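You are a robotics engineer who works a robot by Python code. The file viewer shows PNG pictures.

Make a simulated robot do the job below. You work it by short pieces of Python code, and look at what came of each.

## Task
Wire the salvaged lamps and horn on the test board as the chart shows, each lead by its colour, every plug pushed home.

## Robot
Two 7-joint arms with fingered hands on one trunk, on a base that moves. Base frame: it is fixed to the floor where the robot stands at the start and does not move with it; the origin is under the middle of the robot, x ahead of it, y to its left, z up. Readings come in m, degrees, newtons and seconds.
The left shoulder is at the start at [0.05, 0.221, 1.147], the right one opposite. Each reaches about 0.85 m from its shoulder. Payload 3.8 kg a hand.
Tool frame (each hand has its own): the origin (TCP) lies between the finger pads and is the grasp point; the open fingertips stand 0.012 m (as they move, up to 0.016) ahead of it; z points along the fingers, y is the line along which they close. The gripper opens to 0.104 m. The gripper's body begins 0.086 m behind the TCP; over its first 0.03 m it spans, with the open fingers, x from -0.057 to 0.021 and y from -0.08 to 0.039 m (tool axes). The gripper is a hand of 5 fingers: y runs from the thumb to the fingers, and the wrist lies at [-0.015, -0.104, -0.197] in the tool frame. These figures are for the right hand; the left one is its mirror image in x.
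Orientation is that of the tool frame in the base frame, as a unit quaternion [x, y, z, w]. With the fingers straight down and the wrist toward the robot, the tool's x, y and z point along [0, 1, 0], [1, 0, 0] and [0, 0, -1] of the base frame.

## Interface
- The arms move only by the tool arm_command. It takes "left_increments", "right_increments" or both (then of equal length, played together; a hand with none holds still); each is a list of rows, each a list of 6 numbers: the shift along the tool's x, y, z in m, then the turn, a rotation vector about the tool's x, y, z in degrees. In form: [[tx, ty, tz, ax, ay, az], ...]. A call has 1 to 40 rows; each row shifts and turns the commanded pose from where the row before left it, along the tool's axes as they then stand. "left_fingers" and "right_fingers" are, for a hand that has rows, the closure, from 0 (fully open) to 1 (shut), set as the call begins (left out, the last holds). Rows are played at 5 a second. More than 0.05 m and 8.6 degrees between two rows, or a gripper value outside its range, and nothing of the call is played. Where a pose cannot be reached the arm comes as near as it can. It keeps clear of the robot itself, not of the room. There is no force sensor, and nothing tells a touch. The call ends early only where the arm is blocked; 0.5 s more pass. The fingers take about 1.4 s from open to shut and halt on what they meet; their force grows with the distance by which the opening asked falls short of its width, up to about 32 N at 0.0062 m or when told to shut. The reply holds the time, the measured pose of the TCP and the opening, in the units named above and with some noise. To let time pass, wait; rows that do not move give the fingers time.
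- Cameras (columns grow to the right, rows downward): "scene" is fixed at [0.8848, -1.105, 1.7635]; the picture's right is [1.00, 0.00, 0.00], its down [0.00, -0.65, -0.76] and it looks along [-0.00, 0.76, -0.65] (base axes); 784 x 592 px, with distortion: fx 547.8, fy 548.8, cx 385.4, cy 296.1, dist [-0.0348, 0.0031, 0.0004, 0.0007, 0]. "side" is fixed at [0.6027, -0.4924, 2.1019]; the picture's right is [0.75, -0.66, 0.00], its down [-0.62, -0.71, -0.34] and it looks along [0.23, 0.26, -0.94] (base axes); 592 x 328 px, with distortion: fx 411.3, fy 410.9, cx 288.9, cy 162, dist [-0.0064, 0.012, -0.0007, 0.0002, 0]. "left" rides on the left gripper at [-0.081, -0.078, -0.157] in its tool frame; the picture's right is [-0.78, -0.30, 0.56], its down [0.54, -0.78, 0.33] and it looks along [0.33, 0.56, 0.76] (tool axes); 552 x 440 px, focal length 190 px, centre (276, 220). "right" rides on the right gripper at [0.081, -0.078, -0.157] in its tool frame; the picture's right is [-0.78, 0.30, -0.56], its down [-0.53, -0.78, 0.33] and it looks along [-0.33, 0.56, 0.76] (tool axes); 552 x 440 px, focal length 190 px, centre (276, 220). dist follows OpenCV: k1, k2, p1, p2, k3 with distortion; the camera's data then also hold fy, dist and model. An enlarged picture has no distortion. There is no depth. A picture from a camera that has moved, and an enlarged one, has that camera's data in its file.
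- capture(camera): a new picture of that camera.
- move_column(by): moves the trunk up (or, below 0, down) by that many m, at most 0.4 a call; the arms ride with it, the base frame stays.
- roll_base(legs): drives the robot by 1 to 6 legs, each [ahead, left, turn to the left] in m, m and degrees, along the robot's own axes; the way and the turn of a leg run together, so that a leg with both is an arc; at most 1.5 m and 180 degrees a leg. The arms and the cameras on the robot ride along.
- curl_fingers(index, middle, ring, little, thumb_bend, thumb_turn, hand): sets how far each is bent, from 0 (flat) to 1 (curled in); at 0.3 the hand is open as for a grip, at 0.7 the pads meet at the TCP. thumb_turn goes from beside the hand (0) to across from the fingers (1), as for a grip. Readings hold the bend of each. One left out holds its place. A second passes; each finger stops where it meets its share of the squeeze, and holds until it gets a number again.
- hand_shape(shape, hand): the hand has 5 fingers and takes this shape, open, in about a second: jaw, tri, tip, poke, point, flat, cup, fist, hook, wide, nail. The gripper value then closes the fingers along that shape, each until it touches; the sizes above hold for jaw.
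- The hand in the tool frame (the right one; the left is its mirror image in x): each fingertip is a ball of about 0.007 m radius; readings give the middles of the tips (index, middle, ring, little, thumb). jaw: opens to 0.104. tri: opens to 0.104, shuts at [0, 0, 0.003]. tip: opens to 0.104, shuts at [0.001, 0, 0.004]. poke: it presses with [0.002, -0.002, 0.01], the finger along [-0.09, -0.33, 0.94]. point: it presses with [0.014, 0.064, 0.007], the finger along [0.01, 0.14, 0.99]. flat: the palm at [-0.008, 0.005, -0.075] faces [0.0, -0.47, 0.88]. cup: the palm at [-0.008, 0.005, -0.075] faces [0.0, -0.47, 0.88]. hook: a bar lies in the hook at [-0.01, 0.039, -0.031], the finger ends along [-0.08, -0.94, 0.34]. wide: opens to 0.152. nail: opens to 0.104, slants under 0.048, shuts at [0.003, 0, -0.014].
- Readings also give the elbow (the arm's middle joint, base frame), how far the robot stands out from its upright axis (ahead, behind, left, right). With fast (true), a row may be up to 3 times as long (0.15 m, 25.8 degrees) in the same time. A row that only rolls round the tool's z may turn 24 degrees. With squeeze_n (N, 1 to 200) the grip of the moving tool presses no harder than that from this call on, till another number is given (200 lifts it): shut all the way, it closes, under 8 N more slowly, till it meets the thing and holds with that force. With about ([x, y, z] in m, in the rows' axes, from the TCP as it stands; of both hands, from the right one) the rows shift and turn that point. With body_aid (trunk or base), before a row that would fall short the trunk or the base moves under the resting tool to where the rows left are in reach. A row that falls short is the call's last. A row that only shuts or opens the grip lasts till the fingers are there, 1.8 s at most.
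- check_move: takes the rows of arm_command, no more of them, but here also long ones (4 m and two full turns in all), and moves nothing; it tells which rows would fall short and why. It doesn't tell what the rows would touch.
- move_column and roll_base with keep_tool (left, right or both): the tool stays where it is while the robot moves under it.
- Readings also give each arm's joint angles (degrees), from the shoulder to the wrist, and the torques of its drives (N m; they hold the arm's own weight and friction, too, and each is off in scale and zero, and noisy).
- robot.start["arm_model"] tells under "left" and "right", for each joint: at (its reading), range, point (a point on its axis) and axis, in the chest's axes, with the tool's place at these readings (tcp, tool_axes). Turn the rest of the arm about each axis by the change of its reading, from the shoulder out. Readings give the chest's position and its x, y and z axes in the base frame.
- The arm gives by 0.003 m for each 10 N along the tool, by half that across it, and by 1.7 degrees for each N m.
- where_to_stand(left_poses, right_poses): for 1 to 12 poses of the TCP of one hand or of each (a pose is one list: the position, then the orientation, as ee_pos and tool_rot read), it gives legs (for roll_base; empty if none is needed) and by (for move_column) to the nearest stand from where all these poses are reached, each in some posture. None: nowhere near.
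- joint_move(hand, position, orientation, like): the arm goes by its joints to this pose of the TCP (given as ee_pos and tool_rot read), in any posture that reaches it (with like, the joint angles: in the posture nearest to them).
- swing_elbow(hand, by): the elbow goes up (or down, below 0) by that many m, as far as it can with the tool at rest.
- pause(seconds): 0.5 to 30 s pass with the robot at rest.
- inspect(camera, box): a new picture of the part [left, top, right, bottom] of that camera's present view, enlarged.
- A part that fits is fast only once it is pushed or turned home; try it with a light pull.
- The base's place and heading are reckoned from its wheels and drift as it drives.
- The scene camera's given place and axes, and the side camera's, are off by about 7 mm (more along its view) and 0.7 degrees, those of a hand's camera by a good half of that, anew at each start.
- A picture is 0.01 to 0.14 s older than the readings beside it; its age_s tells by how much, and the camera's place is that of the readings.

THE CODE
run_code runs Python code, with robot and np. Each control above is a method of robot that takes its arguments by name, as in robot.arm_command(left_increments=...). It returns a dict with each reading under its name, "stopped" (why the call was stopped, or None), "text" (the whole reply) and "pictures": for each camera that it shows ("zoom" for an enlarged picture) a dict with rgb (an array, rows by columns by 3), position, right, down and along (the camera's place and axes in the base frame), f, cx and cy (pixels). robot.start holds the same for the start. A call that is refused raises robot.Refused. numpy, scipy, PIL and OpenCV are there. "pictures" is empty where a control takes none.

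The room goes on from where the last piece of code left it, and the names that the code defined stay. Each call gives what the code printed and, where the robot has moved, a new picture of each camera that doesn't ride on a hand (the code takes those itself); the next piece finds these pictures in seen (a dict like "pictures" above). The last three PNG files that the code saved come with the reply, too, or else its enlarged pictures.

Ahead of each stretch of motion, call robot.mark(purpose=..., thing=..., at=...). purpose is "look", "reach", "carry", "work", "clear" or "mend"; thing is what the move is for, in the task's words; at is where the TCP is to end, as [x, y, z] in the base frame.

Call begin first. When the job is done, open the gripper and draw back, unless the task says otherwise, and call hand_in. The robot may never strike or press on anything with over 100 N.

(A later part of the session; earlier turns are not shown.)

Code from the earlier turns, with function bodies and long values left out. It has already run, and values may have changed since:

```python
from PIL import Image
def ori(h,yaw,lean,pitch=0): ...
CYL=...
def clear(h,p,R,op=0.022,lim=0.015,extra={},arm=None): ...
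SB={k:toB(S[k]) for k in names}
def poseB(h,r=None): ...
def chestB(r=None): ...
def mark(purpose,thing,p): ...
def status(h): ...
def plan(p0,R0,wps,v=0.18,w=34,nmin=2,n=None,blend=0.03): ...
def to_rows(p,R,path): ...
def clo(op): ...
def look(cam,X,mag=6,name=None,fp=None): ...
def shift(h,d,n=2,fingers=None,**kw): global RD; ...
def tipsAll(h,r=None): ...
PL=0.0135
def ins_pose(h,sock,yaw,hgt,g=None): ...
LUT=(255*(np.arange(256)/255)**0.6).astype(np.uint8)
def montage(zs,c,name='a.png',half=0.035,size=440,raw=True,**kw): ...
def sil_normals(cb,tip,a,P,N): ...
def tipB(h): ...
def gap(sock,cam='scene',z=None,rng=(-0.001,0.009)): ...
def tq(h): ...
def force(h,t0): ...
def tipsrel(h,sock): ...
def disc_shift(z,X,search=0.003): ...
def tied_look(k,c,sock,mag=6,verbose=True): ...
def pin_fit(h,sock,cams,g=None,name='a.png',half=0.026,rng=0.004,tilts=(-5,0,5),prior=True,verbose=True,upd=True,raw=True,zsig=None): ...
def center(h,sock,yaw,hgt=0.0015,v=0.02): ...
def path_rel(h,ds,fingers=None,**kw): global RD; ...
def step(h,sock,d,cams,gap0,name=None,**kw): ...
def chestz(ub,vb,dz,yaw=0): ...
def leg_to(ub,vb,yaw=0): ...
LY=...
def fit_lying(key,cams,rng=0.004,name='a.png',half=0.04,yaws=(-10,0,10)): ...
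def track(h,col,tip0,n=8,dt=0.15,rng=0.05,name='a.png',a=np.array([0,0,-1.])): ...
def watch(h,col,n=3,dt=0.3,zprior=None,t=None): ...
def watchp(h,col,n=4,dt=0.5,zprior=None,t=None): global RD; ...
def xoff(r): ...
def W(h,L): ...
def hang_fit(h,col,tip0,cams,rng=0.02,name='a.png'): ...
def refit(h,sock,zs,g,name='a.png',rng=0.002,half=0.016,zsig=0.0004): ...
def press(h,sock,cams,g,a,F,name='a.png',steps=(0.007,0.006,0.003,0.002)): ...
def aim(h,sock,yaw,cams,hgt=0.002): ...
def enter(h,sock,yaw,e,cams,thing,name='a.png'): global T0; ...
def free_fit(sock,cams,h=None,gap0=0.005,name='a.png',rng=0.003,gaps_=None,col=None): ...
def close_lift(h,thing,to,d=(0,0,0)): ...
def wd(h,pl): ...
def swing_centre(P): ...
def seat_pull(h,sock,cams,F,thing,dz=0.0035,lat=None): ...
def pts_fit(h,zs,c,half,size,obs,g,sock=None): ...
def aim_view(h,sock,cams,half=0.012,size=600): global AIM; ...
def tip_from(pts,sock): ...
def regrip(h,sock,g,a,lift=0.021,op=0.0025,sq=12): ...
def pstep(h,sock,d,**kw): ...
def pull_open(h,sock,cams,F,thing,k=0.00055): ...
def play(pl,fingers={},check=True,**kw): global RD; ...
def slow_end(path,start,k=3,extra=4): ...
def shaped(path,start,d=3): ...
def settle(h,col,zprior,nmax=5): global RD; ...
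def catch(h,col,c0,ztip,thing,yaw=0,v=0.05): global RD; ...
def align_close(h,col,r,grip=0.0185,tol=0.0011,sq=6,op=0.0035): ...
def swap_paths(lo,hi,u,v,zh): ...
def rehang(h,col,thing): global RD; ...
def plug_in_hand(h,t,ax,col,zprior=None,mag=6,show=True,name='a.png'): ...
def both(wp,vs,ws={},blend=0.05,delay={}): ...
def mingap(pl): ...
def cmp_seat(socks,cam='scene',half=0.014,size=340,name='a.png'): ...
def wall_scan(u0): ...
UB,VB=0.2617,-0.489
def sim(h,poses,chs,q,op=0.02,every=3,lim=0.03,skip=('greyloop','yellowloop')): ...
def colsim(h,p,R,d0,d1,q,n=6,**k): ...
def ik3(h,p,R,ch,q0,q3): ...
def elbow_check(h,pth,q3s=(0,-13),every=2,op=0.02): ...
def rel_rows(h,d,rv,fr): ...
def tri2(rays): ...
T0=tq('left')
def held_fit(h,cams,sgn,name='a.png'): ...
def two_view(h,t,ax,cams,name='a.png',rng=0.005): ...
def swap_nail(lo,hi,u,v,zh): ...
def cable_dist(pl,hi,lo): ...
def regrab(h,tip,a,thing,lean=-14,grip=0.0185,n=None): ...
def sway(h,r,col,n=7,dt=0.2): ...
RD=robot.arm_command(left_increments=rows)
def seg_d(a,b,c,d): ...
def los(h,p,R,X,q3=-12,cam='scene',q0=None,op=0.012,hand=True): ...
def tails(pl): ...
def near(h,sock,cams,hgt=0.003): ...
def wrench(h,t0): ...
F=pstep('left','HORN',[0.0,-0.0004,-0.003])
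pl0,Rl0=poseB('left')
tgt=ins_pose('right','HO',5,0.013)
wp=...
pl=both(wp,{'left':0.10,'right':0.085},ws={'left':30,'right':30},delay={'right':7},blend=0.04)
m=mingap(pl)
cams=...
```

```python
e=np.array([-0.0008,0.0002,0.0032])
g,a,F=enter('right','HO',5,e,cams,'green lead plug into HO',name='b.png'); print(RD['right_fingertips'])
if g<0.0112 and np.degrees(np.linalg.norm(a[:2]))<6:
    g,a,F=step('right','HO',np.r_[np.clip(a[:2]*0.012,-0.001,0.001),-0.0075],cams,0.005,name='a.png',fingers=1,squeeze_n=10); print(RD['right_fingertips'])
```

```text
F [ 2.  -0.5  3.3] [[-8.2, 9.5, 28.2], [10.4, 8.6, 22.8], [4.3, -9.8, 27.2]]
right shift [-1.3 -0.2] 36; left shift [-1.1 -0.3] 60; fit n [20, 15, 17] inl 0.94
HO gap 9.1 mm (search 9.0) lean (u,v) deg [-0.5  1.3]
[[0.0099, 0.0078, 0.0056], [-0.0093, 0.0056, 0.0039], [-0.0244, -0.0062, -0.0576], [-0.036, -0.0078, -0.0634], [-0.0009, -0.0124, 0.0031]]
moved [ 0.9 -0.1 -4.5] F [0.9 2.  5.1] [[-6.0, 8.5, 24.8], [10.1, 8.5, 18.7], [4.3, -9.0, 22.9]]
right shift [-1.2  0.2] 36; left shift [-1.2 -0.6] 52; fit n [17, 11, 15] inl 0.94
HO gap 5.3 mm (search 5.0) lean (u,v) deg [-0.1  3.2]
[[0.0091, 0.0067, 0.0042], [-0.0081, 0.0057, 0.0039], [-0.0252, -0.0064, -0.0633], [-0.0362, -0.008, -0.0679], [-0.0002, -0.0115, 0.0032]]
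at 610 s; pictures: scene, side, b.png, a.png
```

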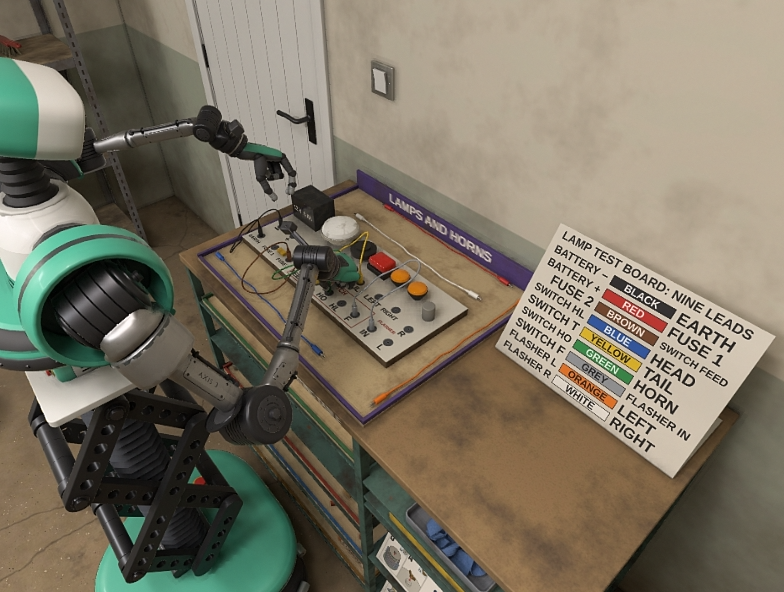

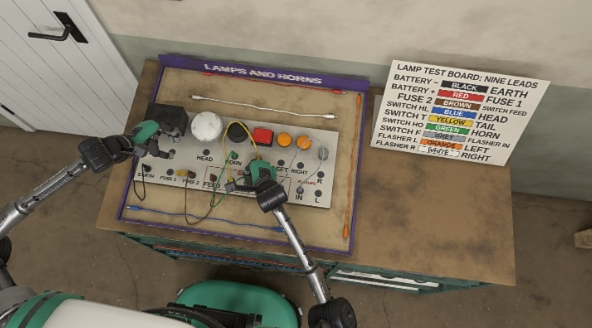

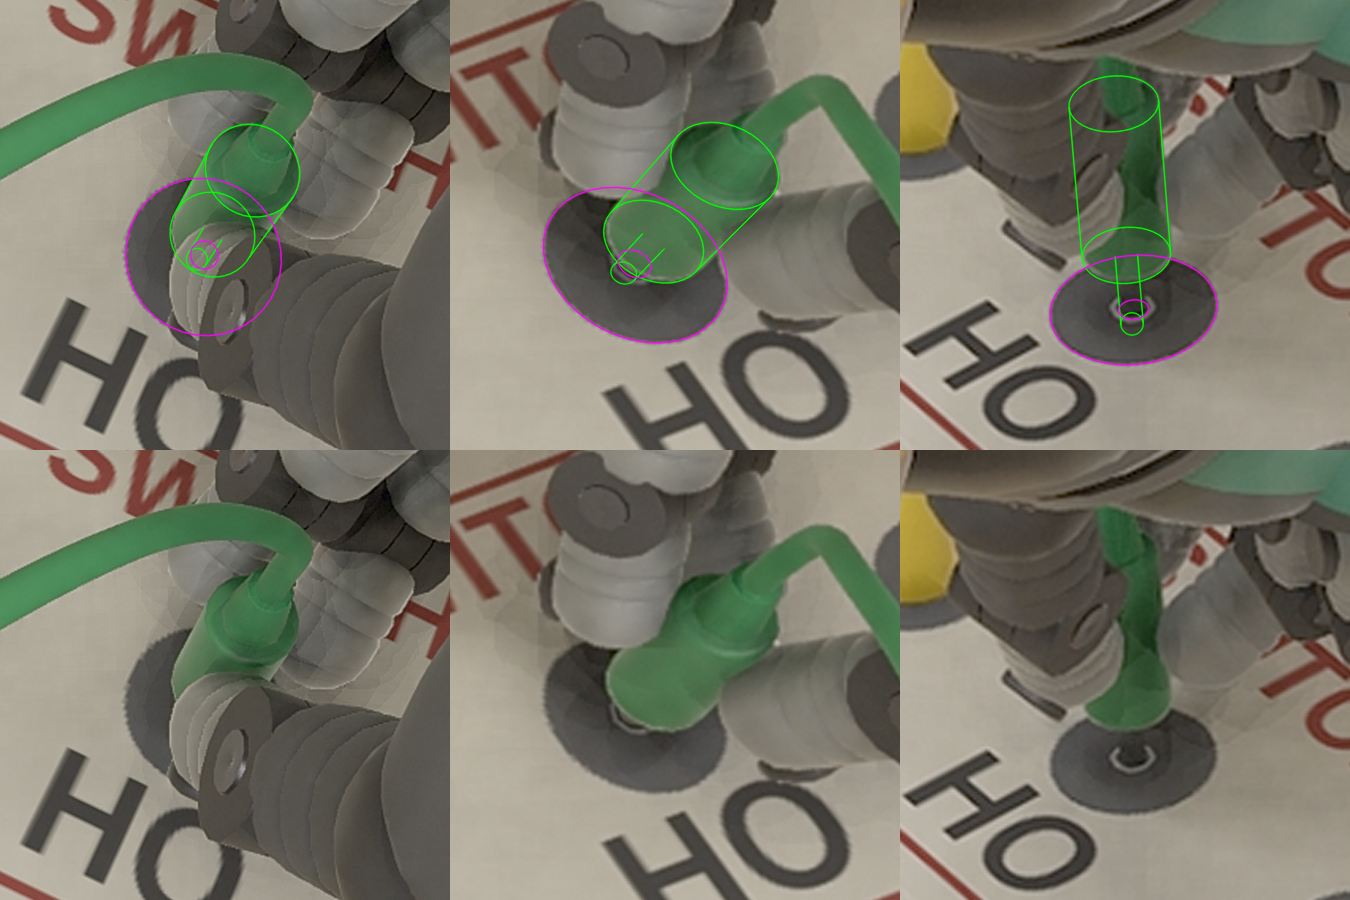

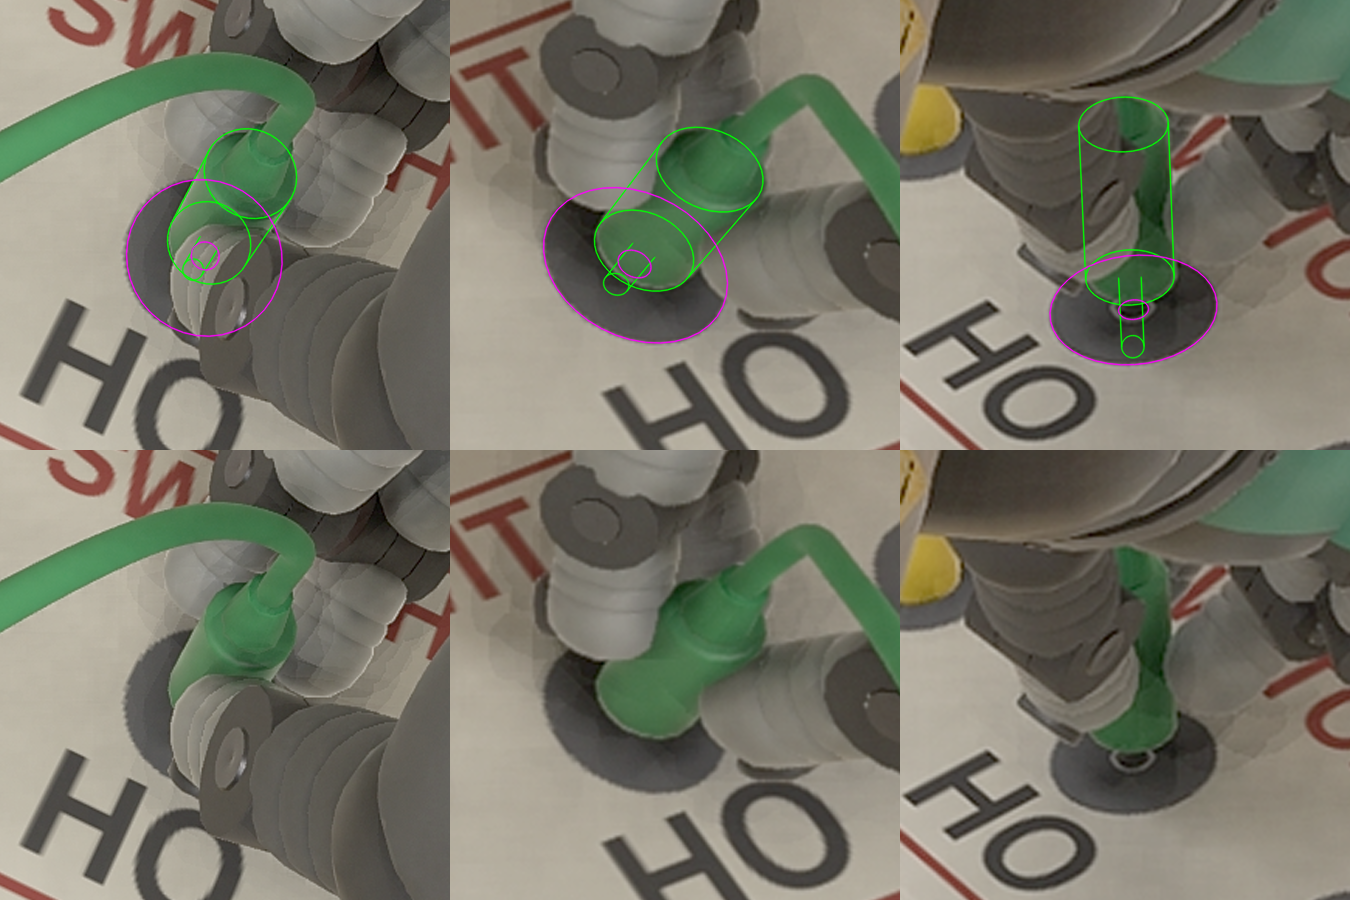

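```python
g,a,F=step('right','HO',[0.0004,-0.0016,-0.0075],cams,0.002,name='a.png'); print(RD['right_fingertips'])
```

```text
moved [-0.2 -2.  -6.4] F [3.4 1.4 8. ] [[-7.8, 7.1, 17.7], [9.9, 5.9, 11.8], [3.3, -10.9, 16.5]]
right shift [-0.5  1.2] 32; left shift [-1.4 -0.5] 41; fit n [13, 6, 6] inl 0.94
HO gap 0.5 mm (search 0.5) lean (u,v) deg [0.4 0.5]
[[0.0103, 0.0074, 0.0054], [-0.0083, 0.0051, 0.0044], [-0.0247, -0.0057, -0.0662], [-0.0371, -0.0059, -0.0712], [0.0005, -0.0113, 0.0034]]
at 611 s; pictures: scene, side, a.png
```

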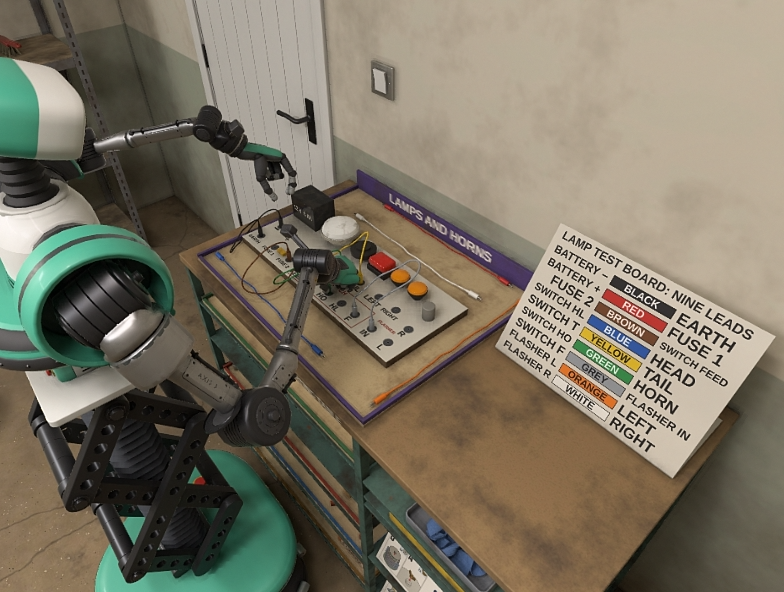

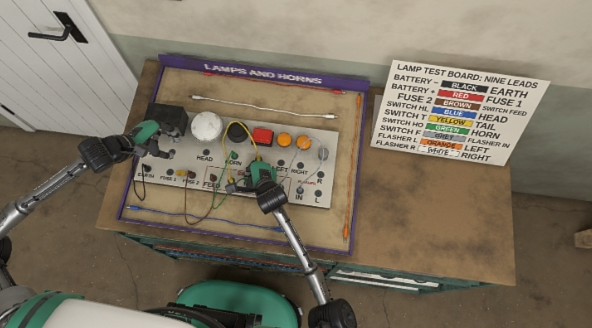

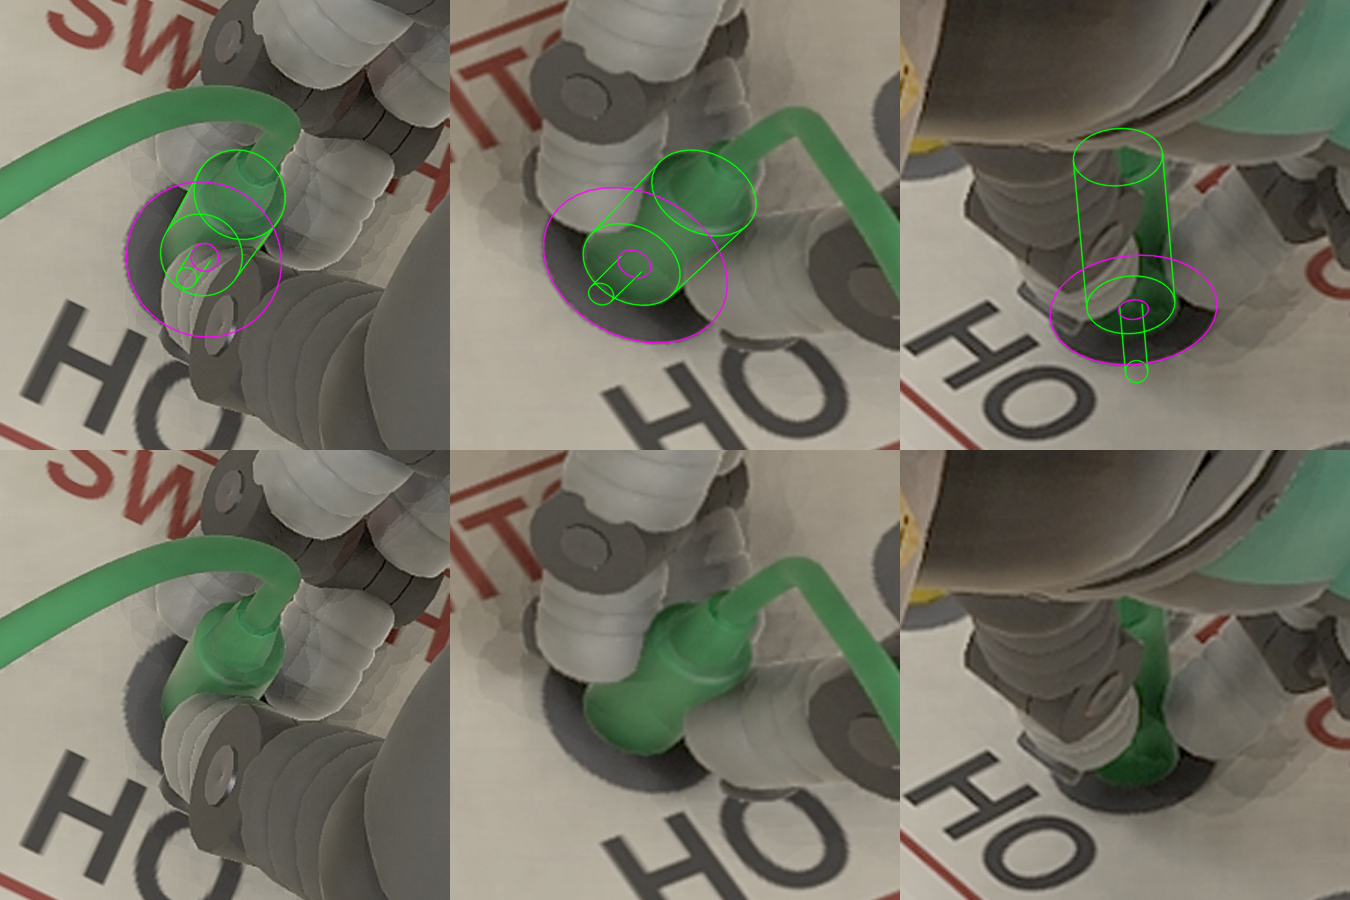

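```python
F=pstep('right','HO',[0.0008,0.0,-0.0035]); cmp_seat(['HO','F','IN'],size=400)
```

```text
cmd [ 0.8  0.  -3.5] moved [ 0.6  0.9 -0.6] F [ 0.5  2.6 10.7] [[-7.2, 8.0, 17.2], [10.5, 6.8, 11.2], [3.2, -9.5, 16.2]] [ 0.0074  0.0051 -0.0108]
at 612 s; pictures: scene, side, a.png
```

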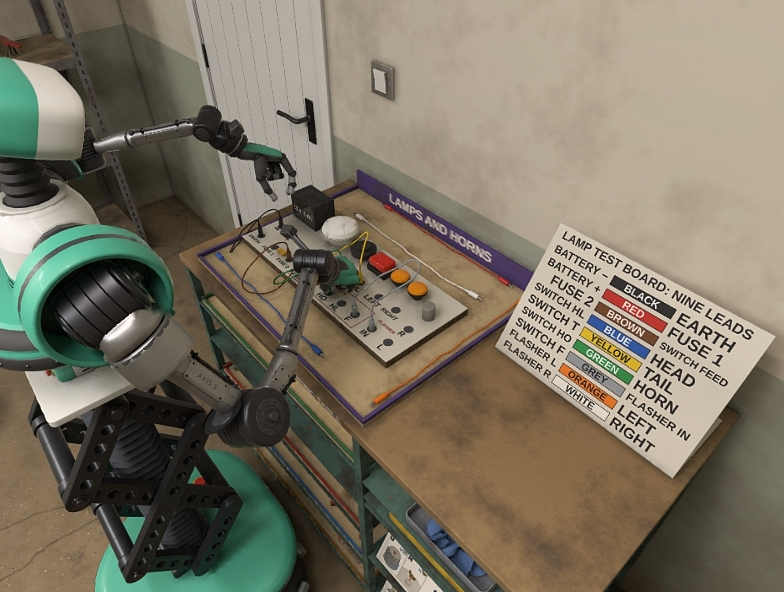

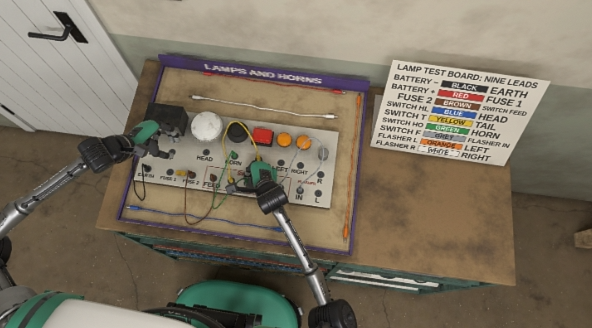

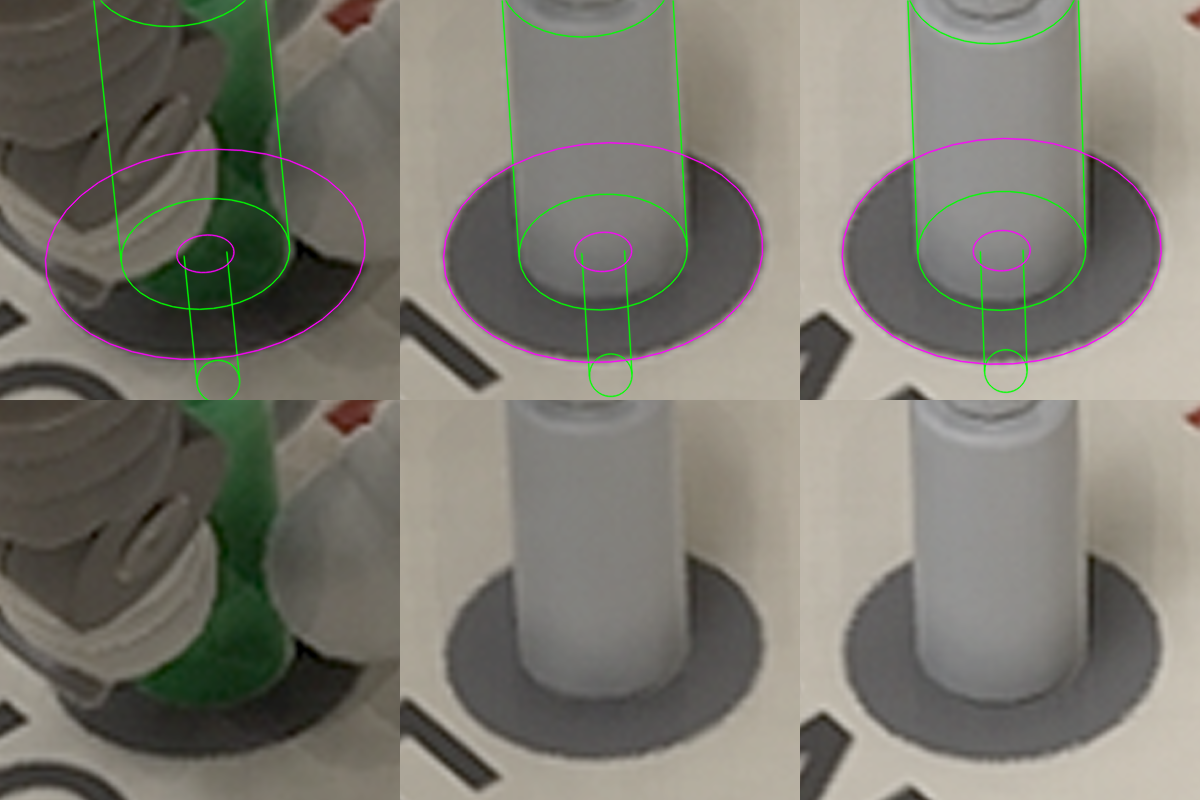

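```python
g,a=pull_open('right','HO',cams,F,'green lead plug in HO',k=0.0009)
CYL['plugHO']=(SB['HO'][0],SB['HO'][1],0.006,0.951)
z=look('side',[0.3,0.14,0.95],2.2); Image.fromarray(LUT[z['rgb']]).resize((1184,656)).save('b.png')
```

```text
pull [ 2.2  0.7 -5.1] [[-5.5, 9.1, 18.4], [12.4, 6.9, 12.8], [5.6, -10.3, 17.9]]
0.0277
right shift [-0.8  1.2] 55; left shift [-1.1  0.4] 68; fit n [17, 26, 22] inl 1.00
HO gap -0.1 mm (search 0.0) lean (u,v) deg [ 0.2 -1.4]
at 614 s; pictures: scene, side, a.png, b.png
```

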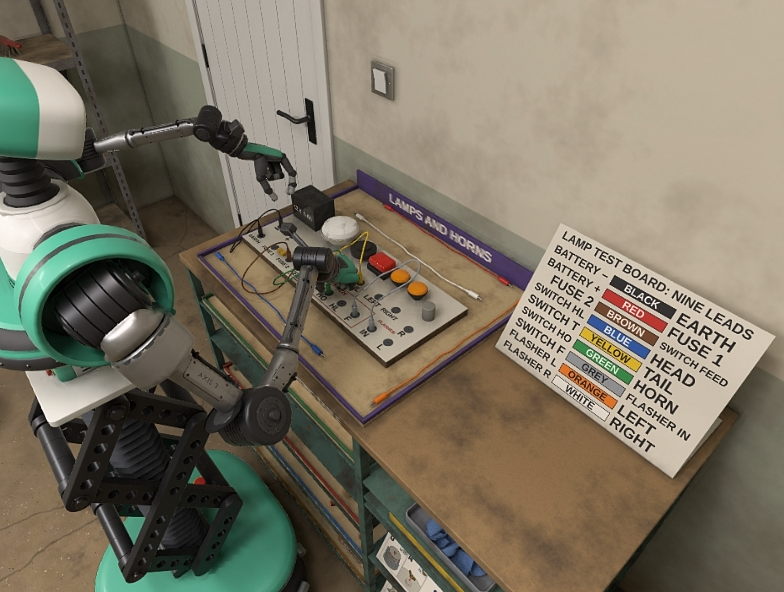

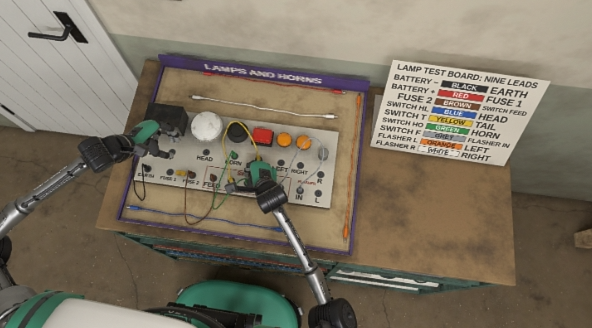

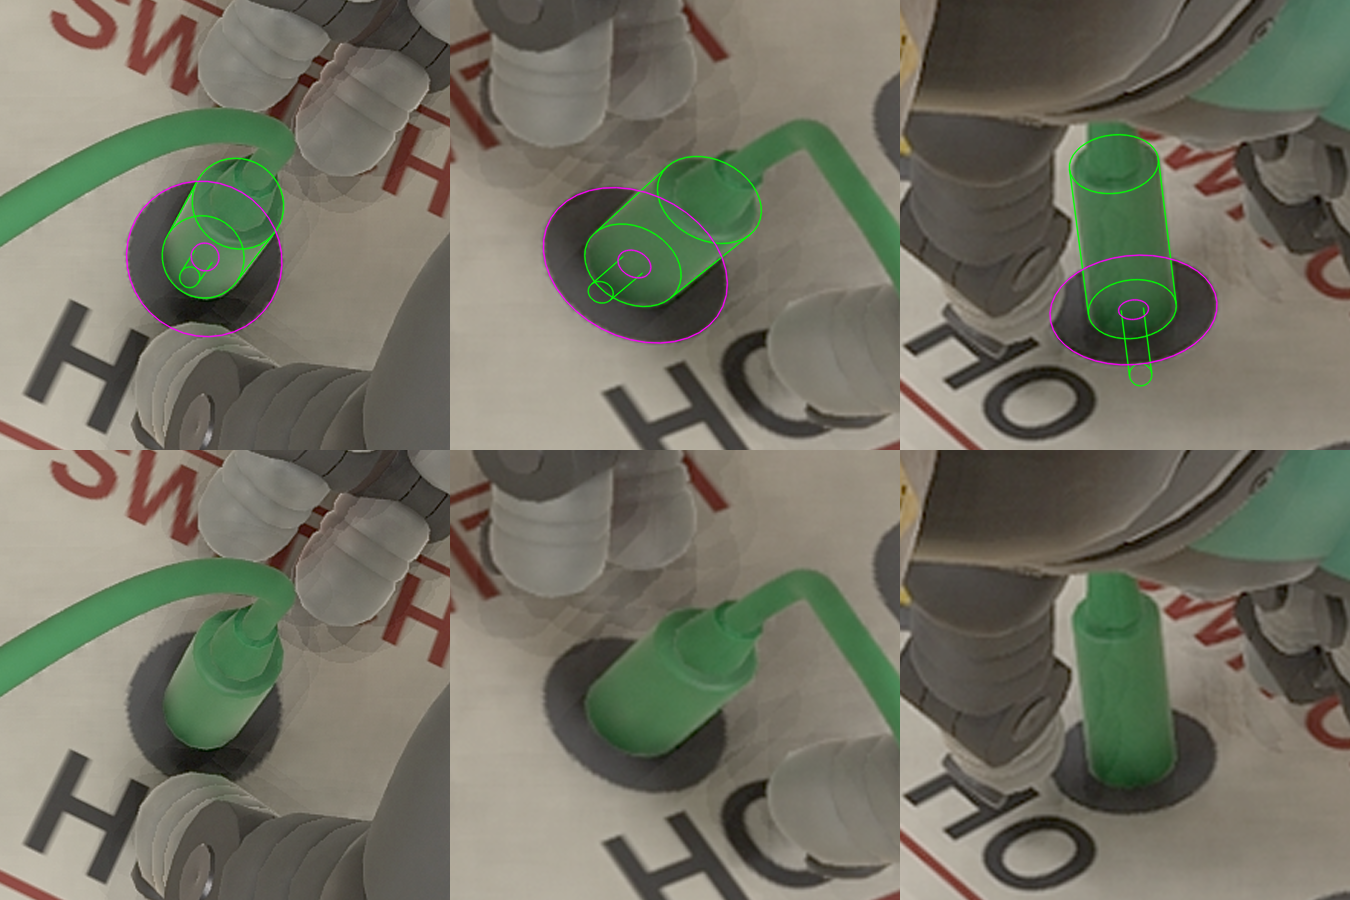

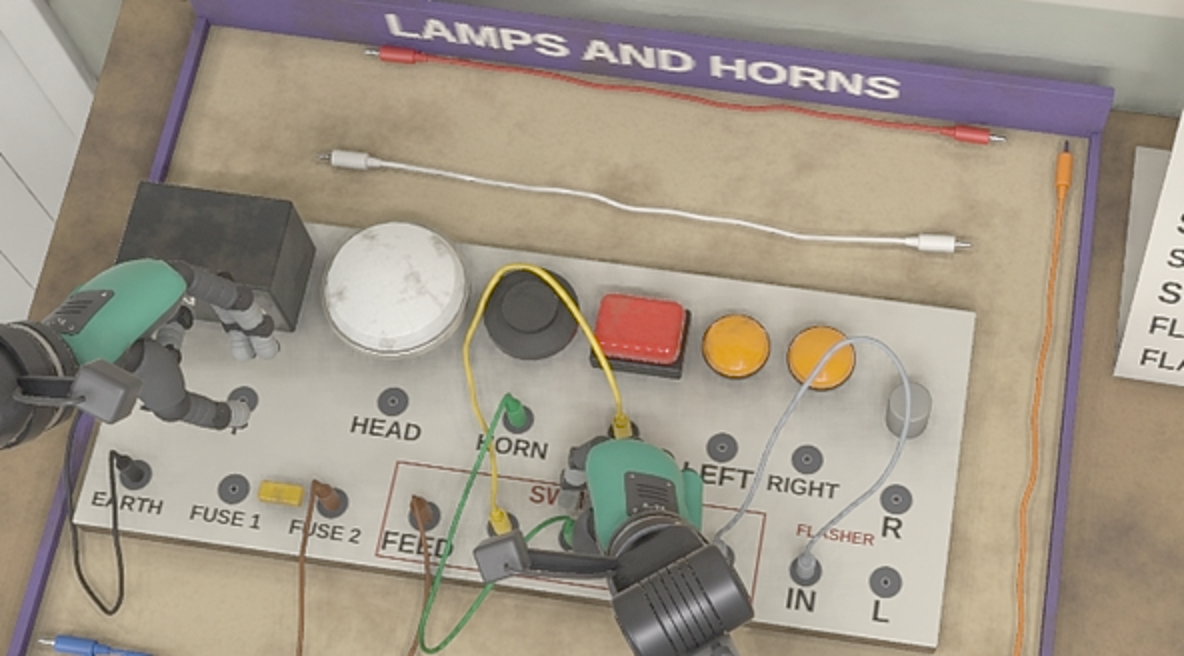

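```python
LY['whiteR']=fit_lying('whiteR',['scene','side'],rng=0.006,name='a.png',yaws=(-8,-4,0,4,8)); cW=LY['whiteR'][0]-LY['whiteR'][1]*0.0265
LY['redR']=fit_lying('redR',['scene','side'],rng=0.004,name=None,yaws=(-4,0,4))
pr0,Rr0=poseB('right')
wp={'right':[(pr0+[0.010,0.002,0.048],Rr0),(np.array([0.355,0.035,1.10]),ori('right',3,10,2)),(np.array([0.45,0.145,1.175]),ori('right',0,3,7)),(np.array([0.528,0.235,1.17]),ori('right',0,0,10))],
    'left':[(np.array([0.135,0.04,1.16]),ori('left',0,-20,3)),(np.array([0.16,0.07,1.205]),ori('left',0,-14,8))]}
plA=both(wp,{'left':0.07,'right':0.15},blend=0.05); print(len(plA['left'])); mingap(plA); print(wd('right',plA['right'][::3])[1])
for h in('right','left'):
    p,R=plA[h][-1]
    for q3 in(-12,-30):
        qq,e,P=ik3(h,p+[0,0,-0.125],R,chestz(UB,VB,0),[80,25,q3,80,30,-80,10],q3); print(h,q3,qq.round(0),'%.3f'%e,'elb',P[3].round(3))
qq,e,P=ik3('right',np.r_[cW[:2],0.887],ori('right',0,0),chestz(UB,VB,0),[80,15,-15,40,20,-60,0],-15); print(qq.round(0),P[3].round(3),np.linalg.norm(P[5]-P[1]))
print(robot.check_move(**{h+'_increments':to_rows(*poseB(h),plA[h]) for h in plA})['text'][:60])
```

```text
fit n [40, 49] inl 0.98
whiteR tip [0.5561 0.2705 0.8997] axis [0.996 0.083 0.034] yaw 4.8 centre [0.5297 0.2682 0.8988]
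fit n [48, 44] inl 0.96
redR tip [0.5724 0.3617 0.9   ] axis [ 0.999 -0.028  0.043] yaw -1.6 centre [0.5459 0.3624 0.8989]
18
min gap 0.079 dist [0.25, 0.24, 0.23, 0.23, 0.24, 0.27, 0.31, 0.36, 0.4]
[0.417, 0.401, 0.414, 0.45, 0.501, 0.56]
right -12 [ 70.  17. -12.  69.  19. -81.   5.] 0.000 elb [ 0.56  -0.177  1.04 ]
right -30 [ 75.  28. -30.  69.  34. -76.  15.] 0.000 elb [ 0.606 -0.185  1.065]
left -12 [  54.    4.  -12.  112.   16. -108.   26.] 0.000 elb [ 0.025 -0.208  0.967]
left -30 [ 64.  29. -30. 112.  40. -97.  47.] 0.000 elb [-0.086 -0.206  1.021]
[ 74.  11. -15.  35.  19. -63.  -1.] [ 0.531 -0.164  1.056] 0.60908656825425
every row is in reach
left fingertips at the last pose, as n
at 614 s; pictures: scene, side, a.png
```

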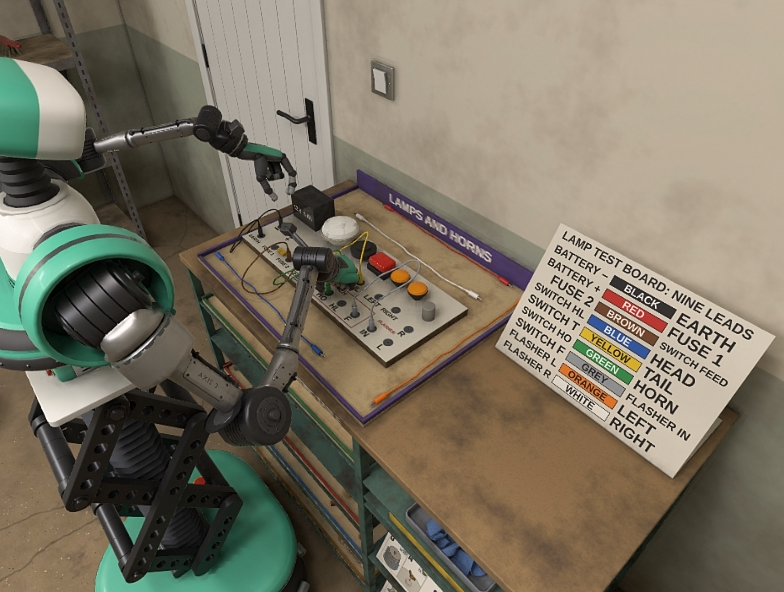

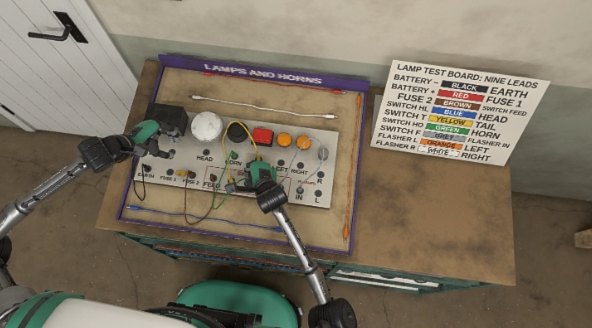

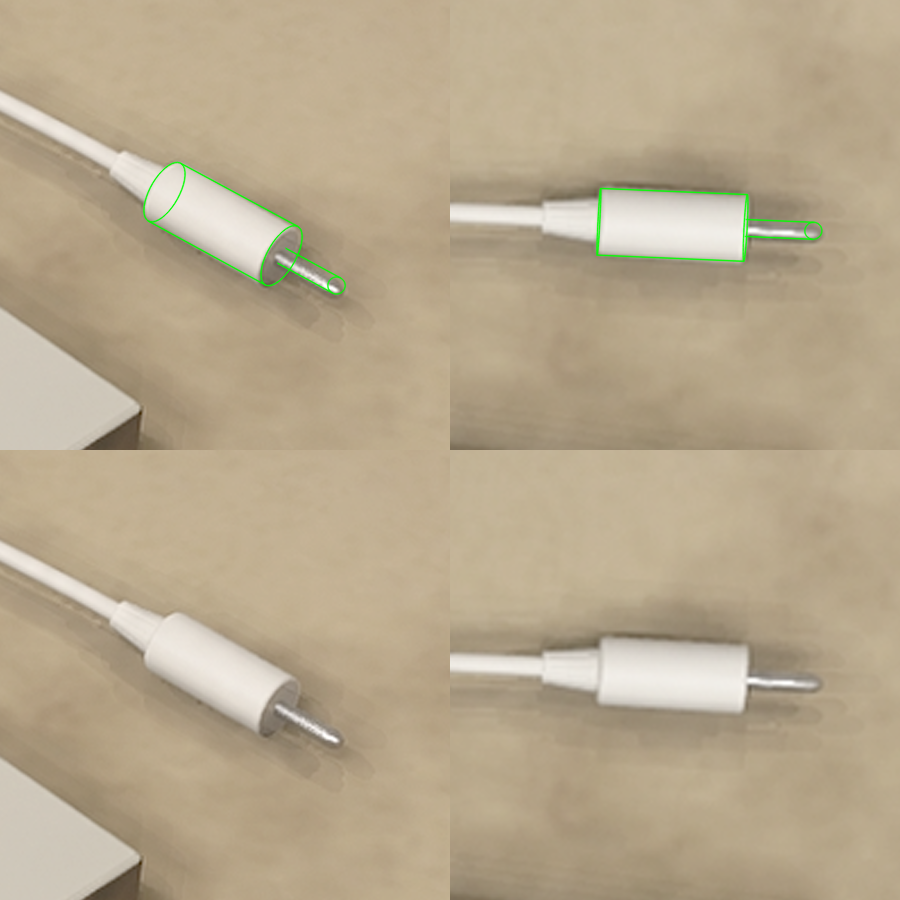

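```python
mark('reach','white lead plug',np.r_[cW[:2],0.887])
print(play(plA,fingers={'left':clo(0.05)}))
RD=robot.hand_shape(shape='nail',hand='right')
RD=robot.move_column(by=-0.135); print(RD['stopped'],chestB()[0]); status('left'); status('right')
def nail_hover(h,key,hz=0.022,pitch=0.5):
    t,a=LY[key]; c=t-a*0.0265; s=1 if h=='right' else -1; yaw=np.degrees(np.arctan2(s*a[1],s*a[0])); R=ori(h,yaw,0,pitch)
    return np.r_[c[:2],0.8867+hz]-R@np.array([s*0.003,0,0]),R
hov,Rn=nail_hover('right','whiteR'); st=poseB('right')
pth=slow_end(plan(*st,[(hov+[0,-0.003,0.05],ori('right',3,0,3)),(hov,Rn)],v=0.09,w=20,blend=0.03),st,k=2,extra=2); elbow_check('right',pth,q3s=(-10,),every=3)
print(play({'right':pth},fingers={'right':clo(0.024)},squeeze_n=5)); status('right'); T=np.array(tipsAll('right')); print(T[[0,4]].round(4))
tipG,aG=fit_lying('whiteR',['right'],name=None,rng=0.004,yaws=(-3,0,3))
c=cW+[0,0,0.012]; zs=[look(k,c,6 if k!='right' else 3.5) for k in('right','scene','left')]
montage(zs,c,half=0.045,size=460,plugs=[(tipG,aG)],balls=[T[0],T[4]],raw=False)
```

```text
True
None [ 0.2621 -0.4753  1.1446]
left p [0.1603 0.07   1.073 ] q [68.0, 33.9, -34.5, 113.0, 44.5, -94.3, 51.5] elb [-0.107 -0.205  1.031] op 0.0481 tips [-0.0095, 0.0318, 0.0036] [0.0007, -0.0329, 0.003] stop None
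right p [0.528  0.2334 1.0392] q [71.3, 20.1, -17.1, 70.4, 23.7, -81.2, 8.3] elb [ 0.58  -0.175  1.035] op 0.097 tips [0.0006, 0.0594, 0.0016] [0.0, -0.0588, 0.0025] stop None
-10 [(np.float64(1.029), 73, 0.544), (np.float64(1.036), 80, 0.569), (np.float64(1.051), 73, 0.598), (np.float64(1.053), 70, 0.605), (np.float64(1.053), 70, 0.606)]
True
right p [0.5336 0.2707 0.9061] q [75.6, 14.1, -19.0, 39.3, 26.1, -65.6, -4.3] elb [ 0.547 -0.164  1.052] op 0.0241 tips [0.002, 0.019, -0.0135] [0.0033, -0.0209, -0.0141] stop None
[[0.5301 0.2892 0.9199]
 [0.5319 0.2493 0.9197]]
fit n [41] inl 1.00
whiteR tip [0.5569 0.2704 0.8993] axis [ 0.996  0.09  -0.008] yaw 5.2 centre [0.5305 0.268  0.8996]
at 625 s; pictures: scene, side, a.png
```

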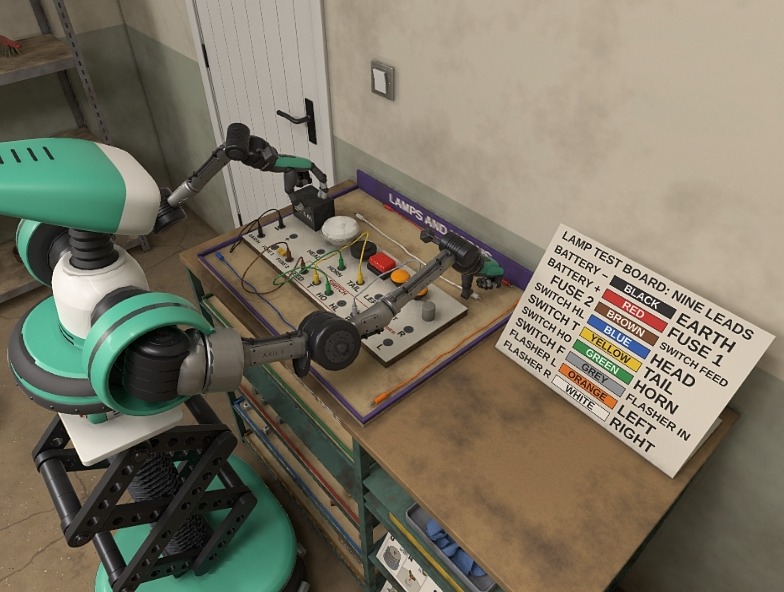

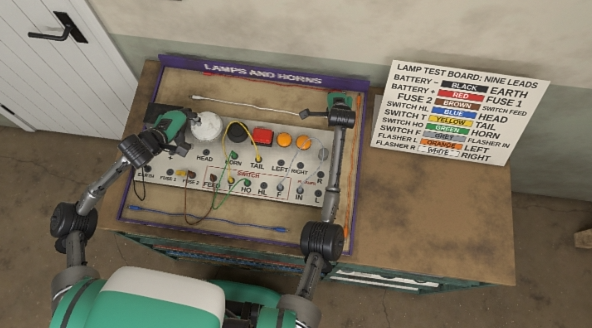

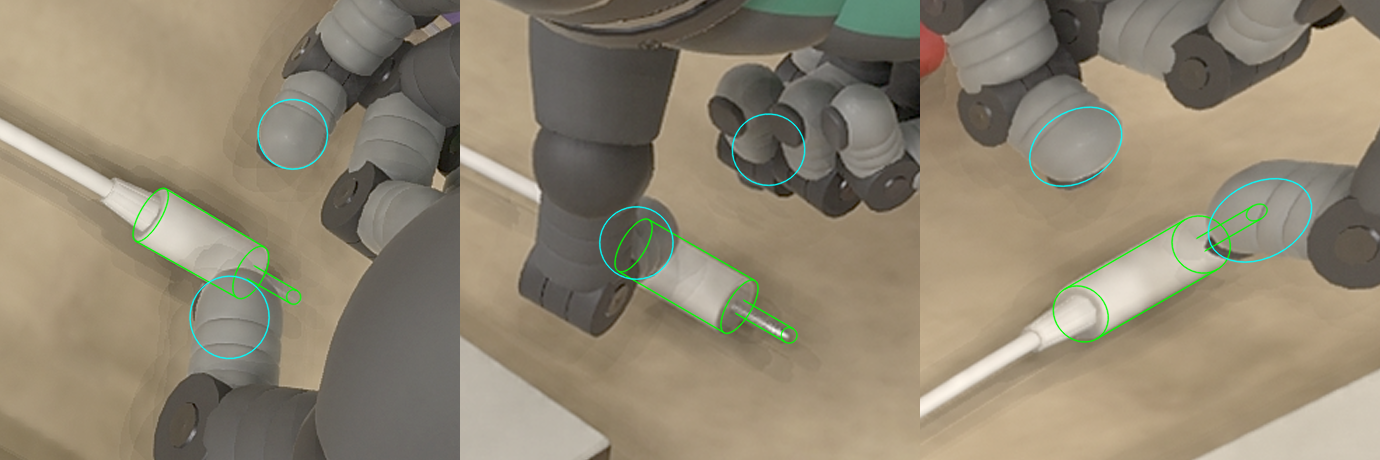

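```python
def nail_pick(h,c,thing,to,zt=0.8998):
    global T0
    T=np.array(tipsAll(h)); m=(T[0]+T[4])/2; d=np.r_[np.array(c[:2])-m[:2],zt-m[2]]; T0=tq(h)
    path_rel(h,[d*[1,1,0.33],d*[0,0,0.33],d*[0,0,0.22],d*[0,0,0.12]]); T=np.array(tipsAll(h)); F=force(h,T0); print(T[[0,4]].round(4),F.round(1))
    if F[2]<2.0 and T[[0,4],2].mean()>0.8995:
        path_rel(h,[[0,0,-0.0016]]); T=np.array(tipsAll(h)); F=force(h,T0); print(T[[0,4]].round(4),F.round(1))
    if T[[0,4],2].max()>0.9035: print('too high'); return False
    shift(h,[0,0,0],n=1,fingers=1,squeeze_n=5); Ft=np.array(RD[h+'_fingertips']); print('closed',Ft[[0,4]].tolist())
    if Ft[0,1]-Ft[4,1]>0.027: shift(h,[0,0,0],n=1); Ft=np.array(RD[h+'_fingertips']); print('closed',Ft[[0,4]].tolist())
    if Ft[0,1]-Ft[4,1]<0.018: print('EMPTY?'); return False
    mark('carry',thing,np.array(to)); path_rel(h,[[0,0,0.006],[0,0,0.008],[0,0,0.008],[0,0,0.01]]); Ft=np.array(RD[h+'_fingertips']); print('lifted',Ft[[0,4]].tolist()); return Ft[0,1]-Ft[4,1]>0.018
ok=nail_pick('right',[0.5303,0.2682],'white lead',[0.26,0.25,1.41]); print(ok)
T=np.array(tipsAll('right')); c=(T[0]+T[4])/2; montage([look(k,c,6 if k!='right' else 4) for k in('right','scene','left')],c,half=0.035,size=460,balls=[T[0],T[4]],raw=False)
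```

```text
[[0.5301 0.2875 0.8993]
 [0.5319 0.2476 0.8991]] [-1.   0.6  0.9]
closed [[0.0043, 0.0103, -0.0144], [0.0029, -0.0145, -0.0153]]
lifted [[0.0026, 0.0093, -0.0128], [0.0027, -0.0135, -0.0143]]
True
at 628 s; pictures: scene, side, a.png
```

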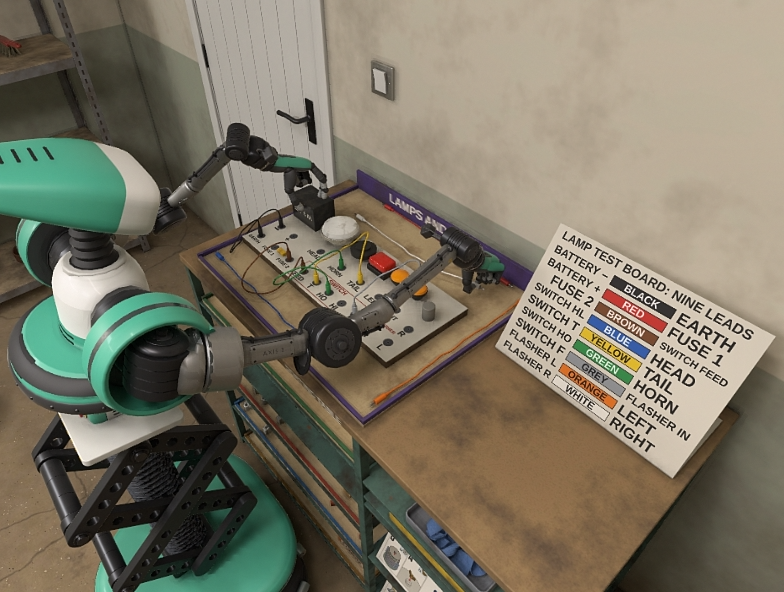

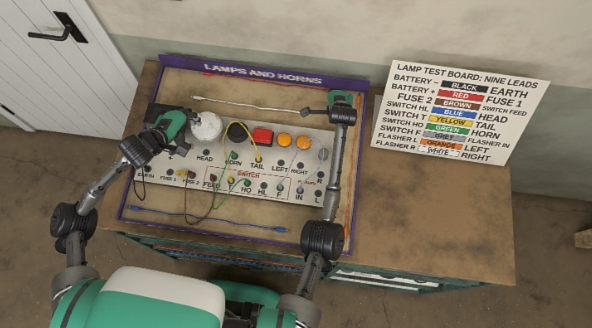

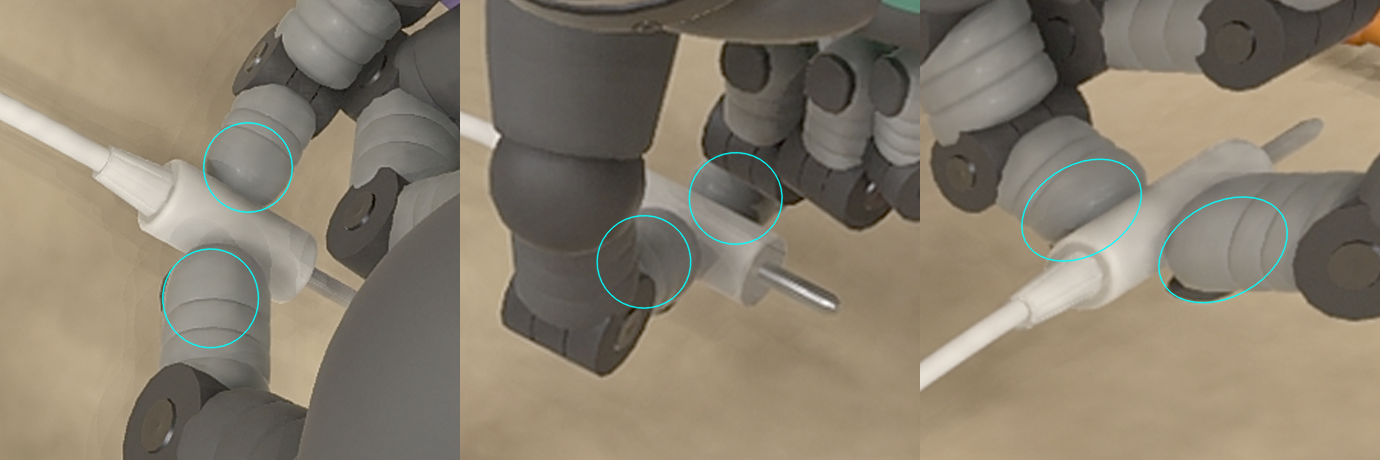

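```python
wpU=W('right',[((0.505,0.268,1.02),(14,10,6)),((0.39,0.263,1.16),(50,42,12)),((0.26,0.255,1.275),(88,68,15))])
st=poseB('right'); pthU=slow_end(plan(*st,wpU,v=0.15,w=34,blend=0.06),st,k=2,extra=2); print(len(pthU)); elbow_check('right',pthU,q3s=(-15,),every=4,op=0.012)
m=mingap({'right':pthU,'left':[poseB('left')]*len(pthU)})
q,e,P=ik3('right',pthU[-1][0]+[0,0,0.135],pthU[-1][1],chestz(UB,VB,0.125),[90,0,-20,40,57,-49,-91],-20); d=np.linalg.norm(P[5]-P[1]); print(q.round(0),e,d)
if m>0.04 and d<0.615 and play({'right':pthU}):
    print(RD['right_fingertips'][0],RD['right_fingertips'][4])
    RD=robot.move_column(by=0.135); print(RD['stopped'],chestB()[0]); status('left'); status('right')
```

```text
20
-15 [(np.float64(1.055), 72, 0.603), (np.float64(1.061), 105, 0.579), (np.float64(1.061), 105, 0.55), (np.float64(1.073), 116, 0.539), (np.float64(1.097), 141, 0.552), (np.float64(1.1), 145, 0.555)]
min gap 0.114 dist [0.45, 0.42, 0.39, 0.36, 0.33, 0.31, 0.29, 0.29, 0.29, 0.29]
[ 85.  -2. -20.  52.  49. -51. -82.] 2.6179800876572006e-07 0.5843030263082272
[0.0024, 0.0091, -0.0139] [0.002, -0.0128, -0.0148]
None [ 0.2627 -0.5083  1.2815]
left p [0.1604 0.0715 1.2049] q [57.2, 25.2, -28.6, 105.6, 36.3, -94.1, 42.6] elb [-0.068 -0.23   1.147] op 0.0481 tips [-0.0095, 0.0318, 0.0036] [0.0007, -0.0329, 0.003] stop None
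right p [0.2586 0.2567 1.4063] q [86.7, 2.4, -29.6, 51.4, 55.6, -47.4, -77.9] elb [ 0.484 -0.176  1.279] op 0.0068 tips [0.0047, 0.0086, -0.0141] [0.002, -0.0128, -0.0148] stop None
at 635 s; pictures: scene, side
```

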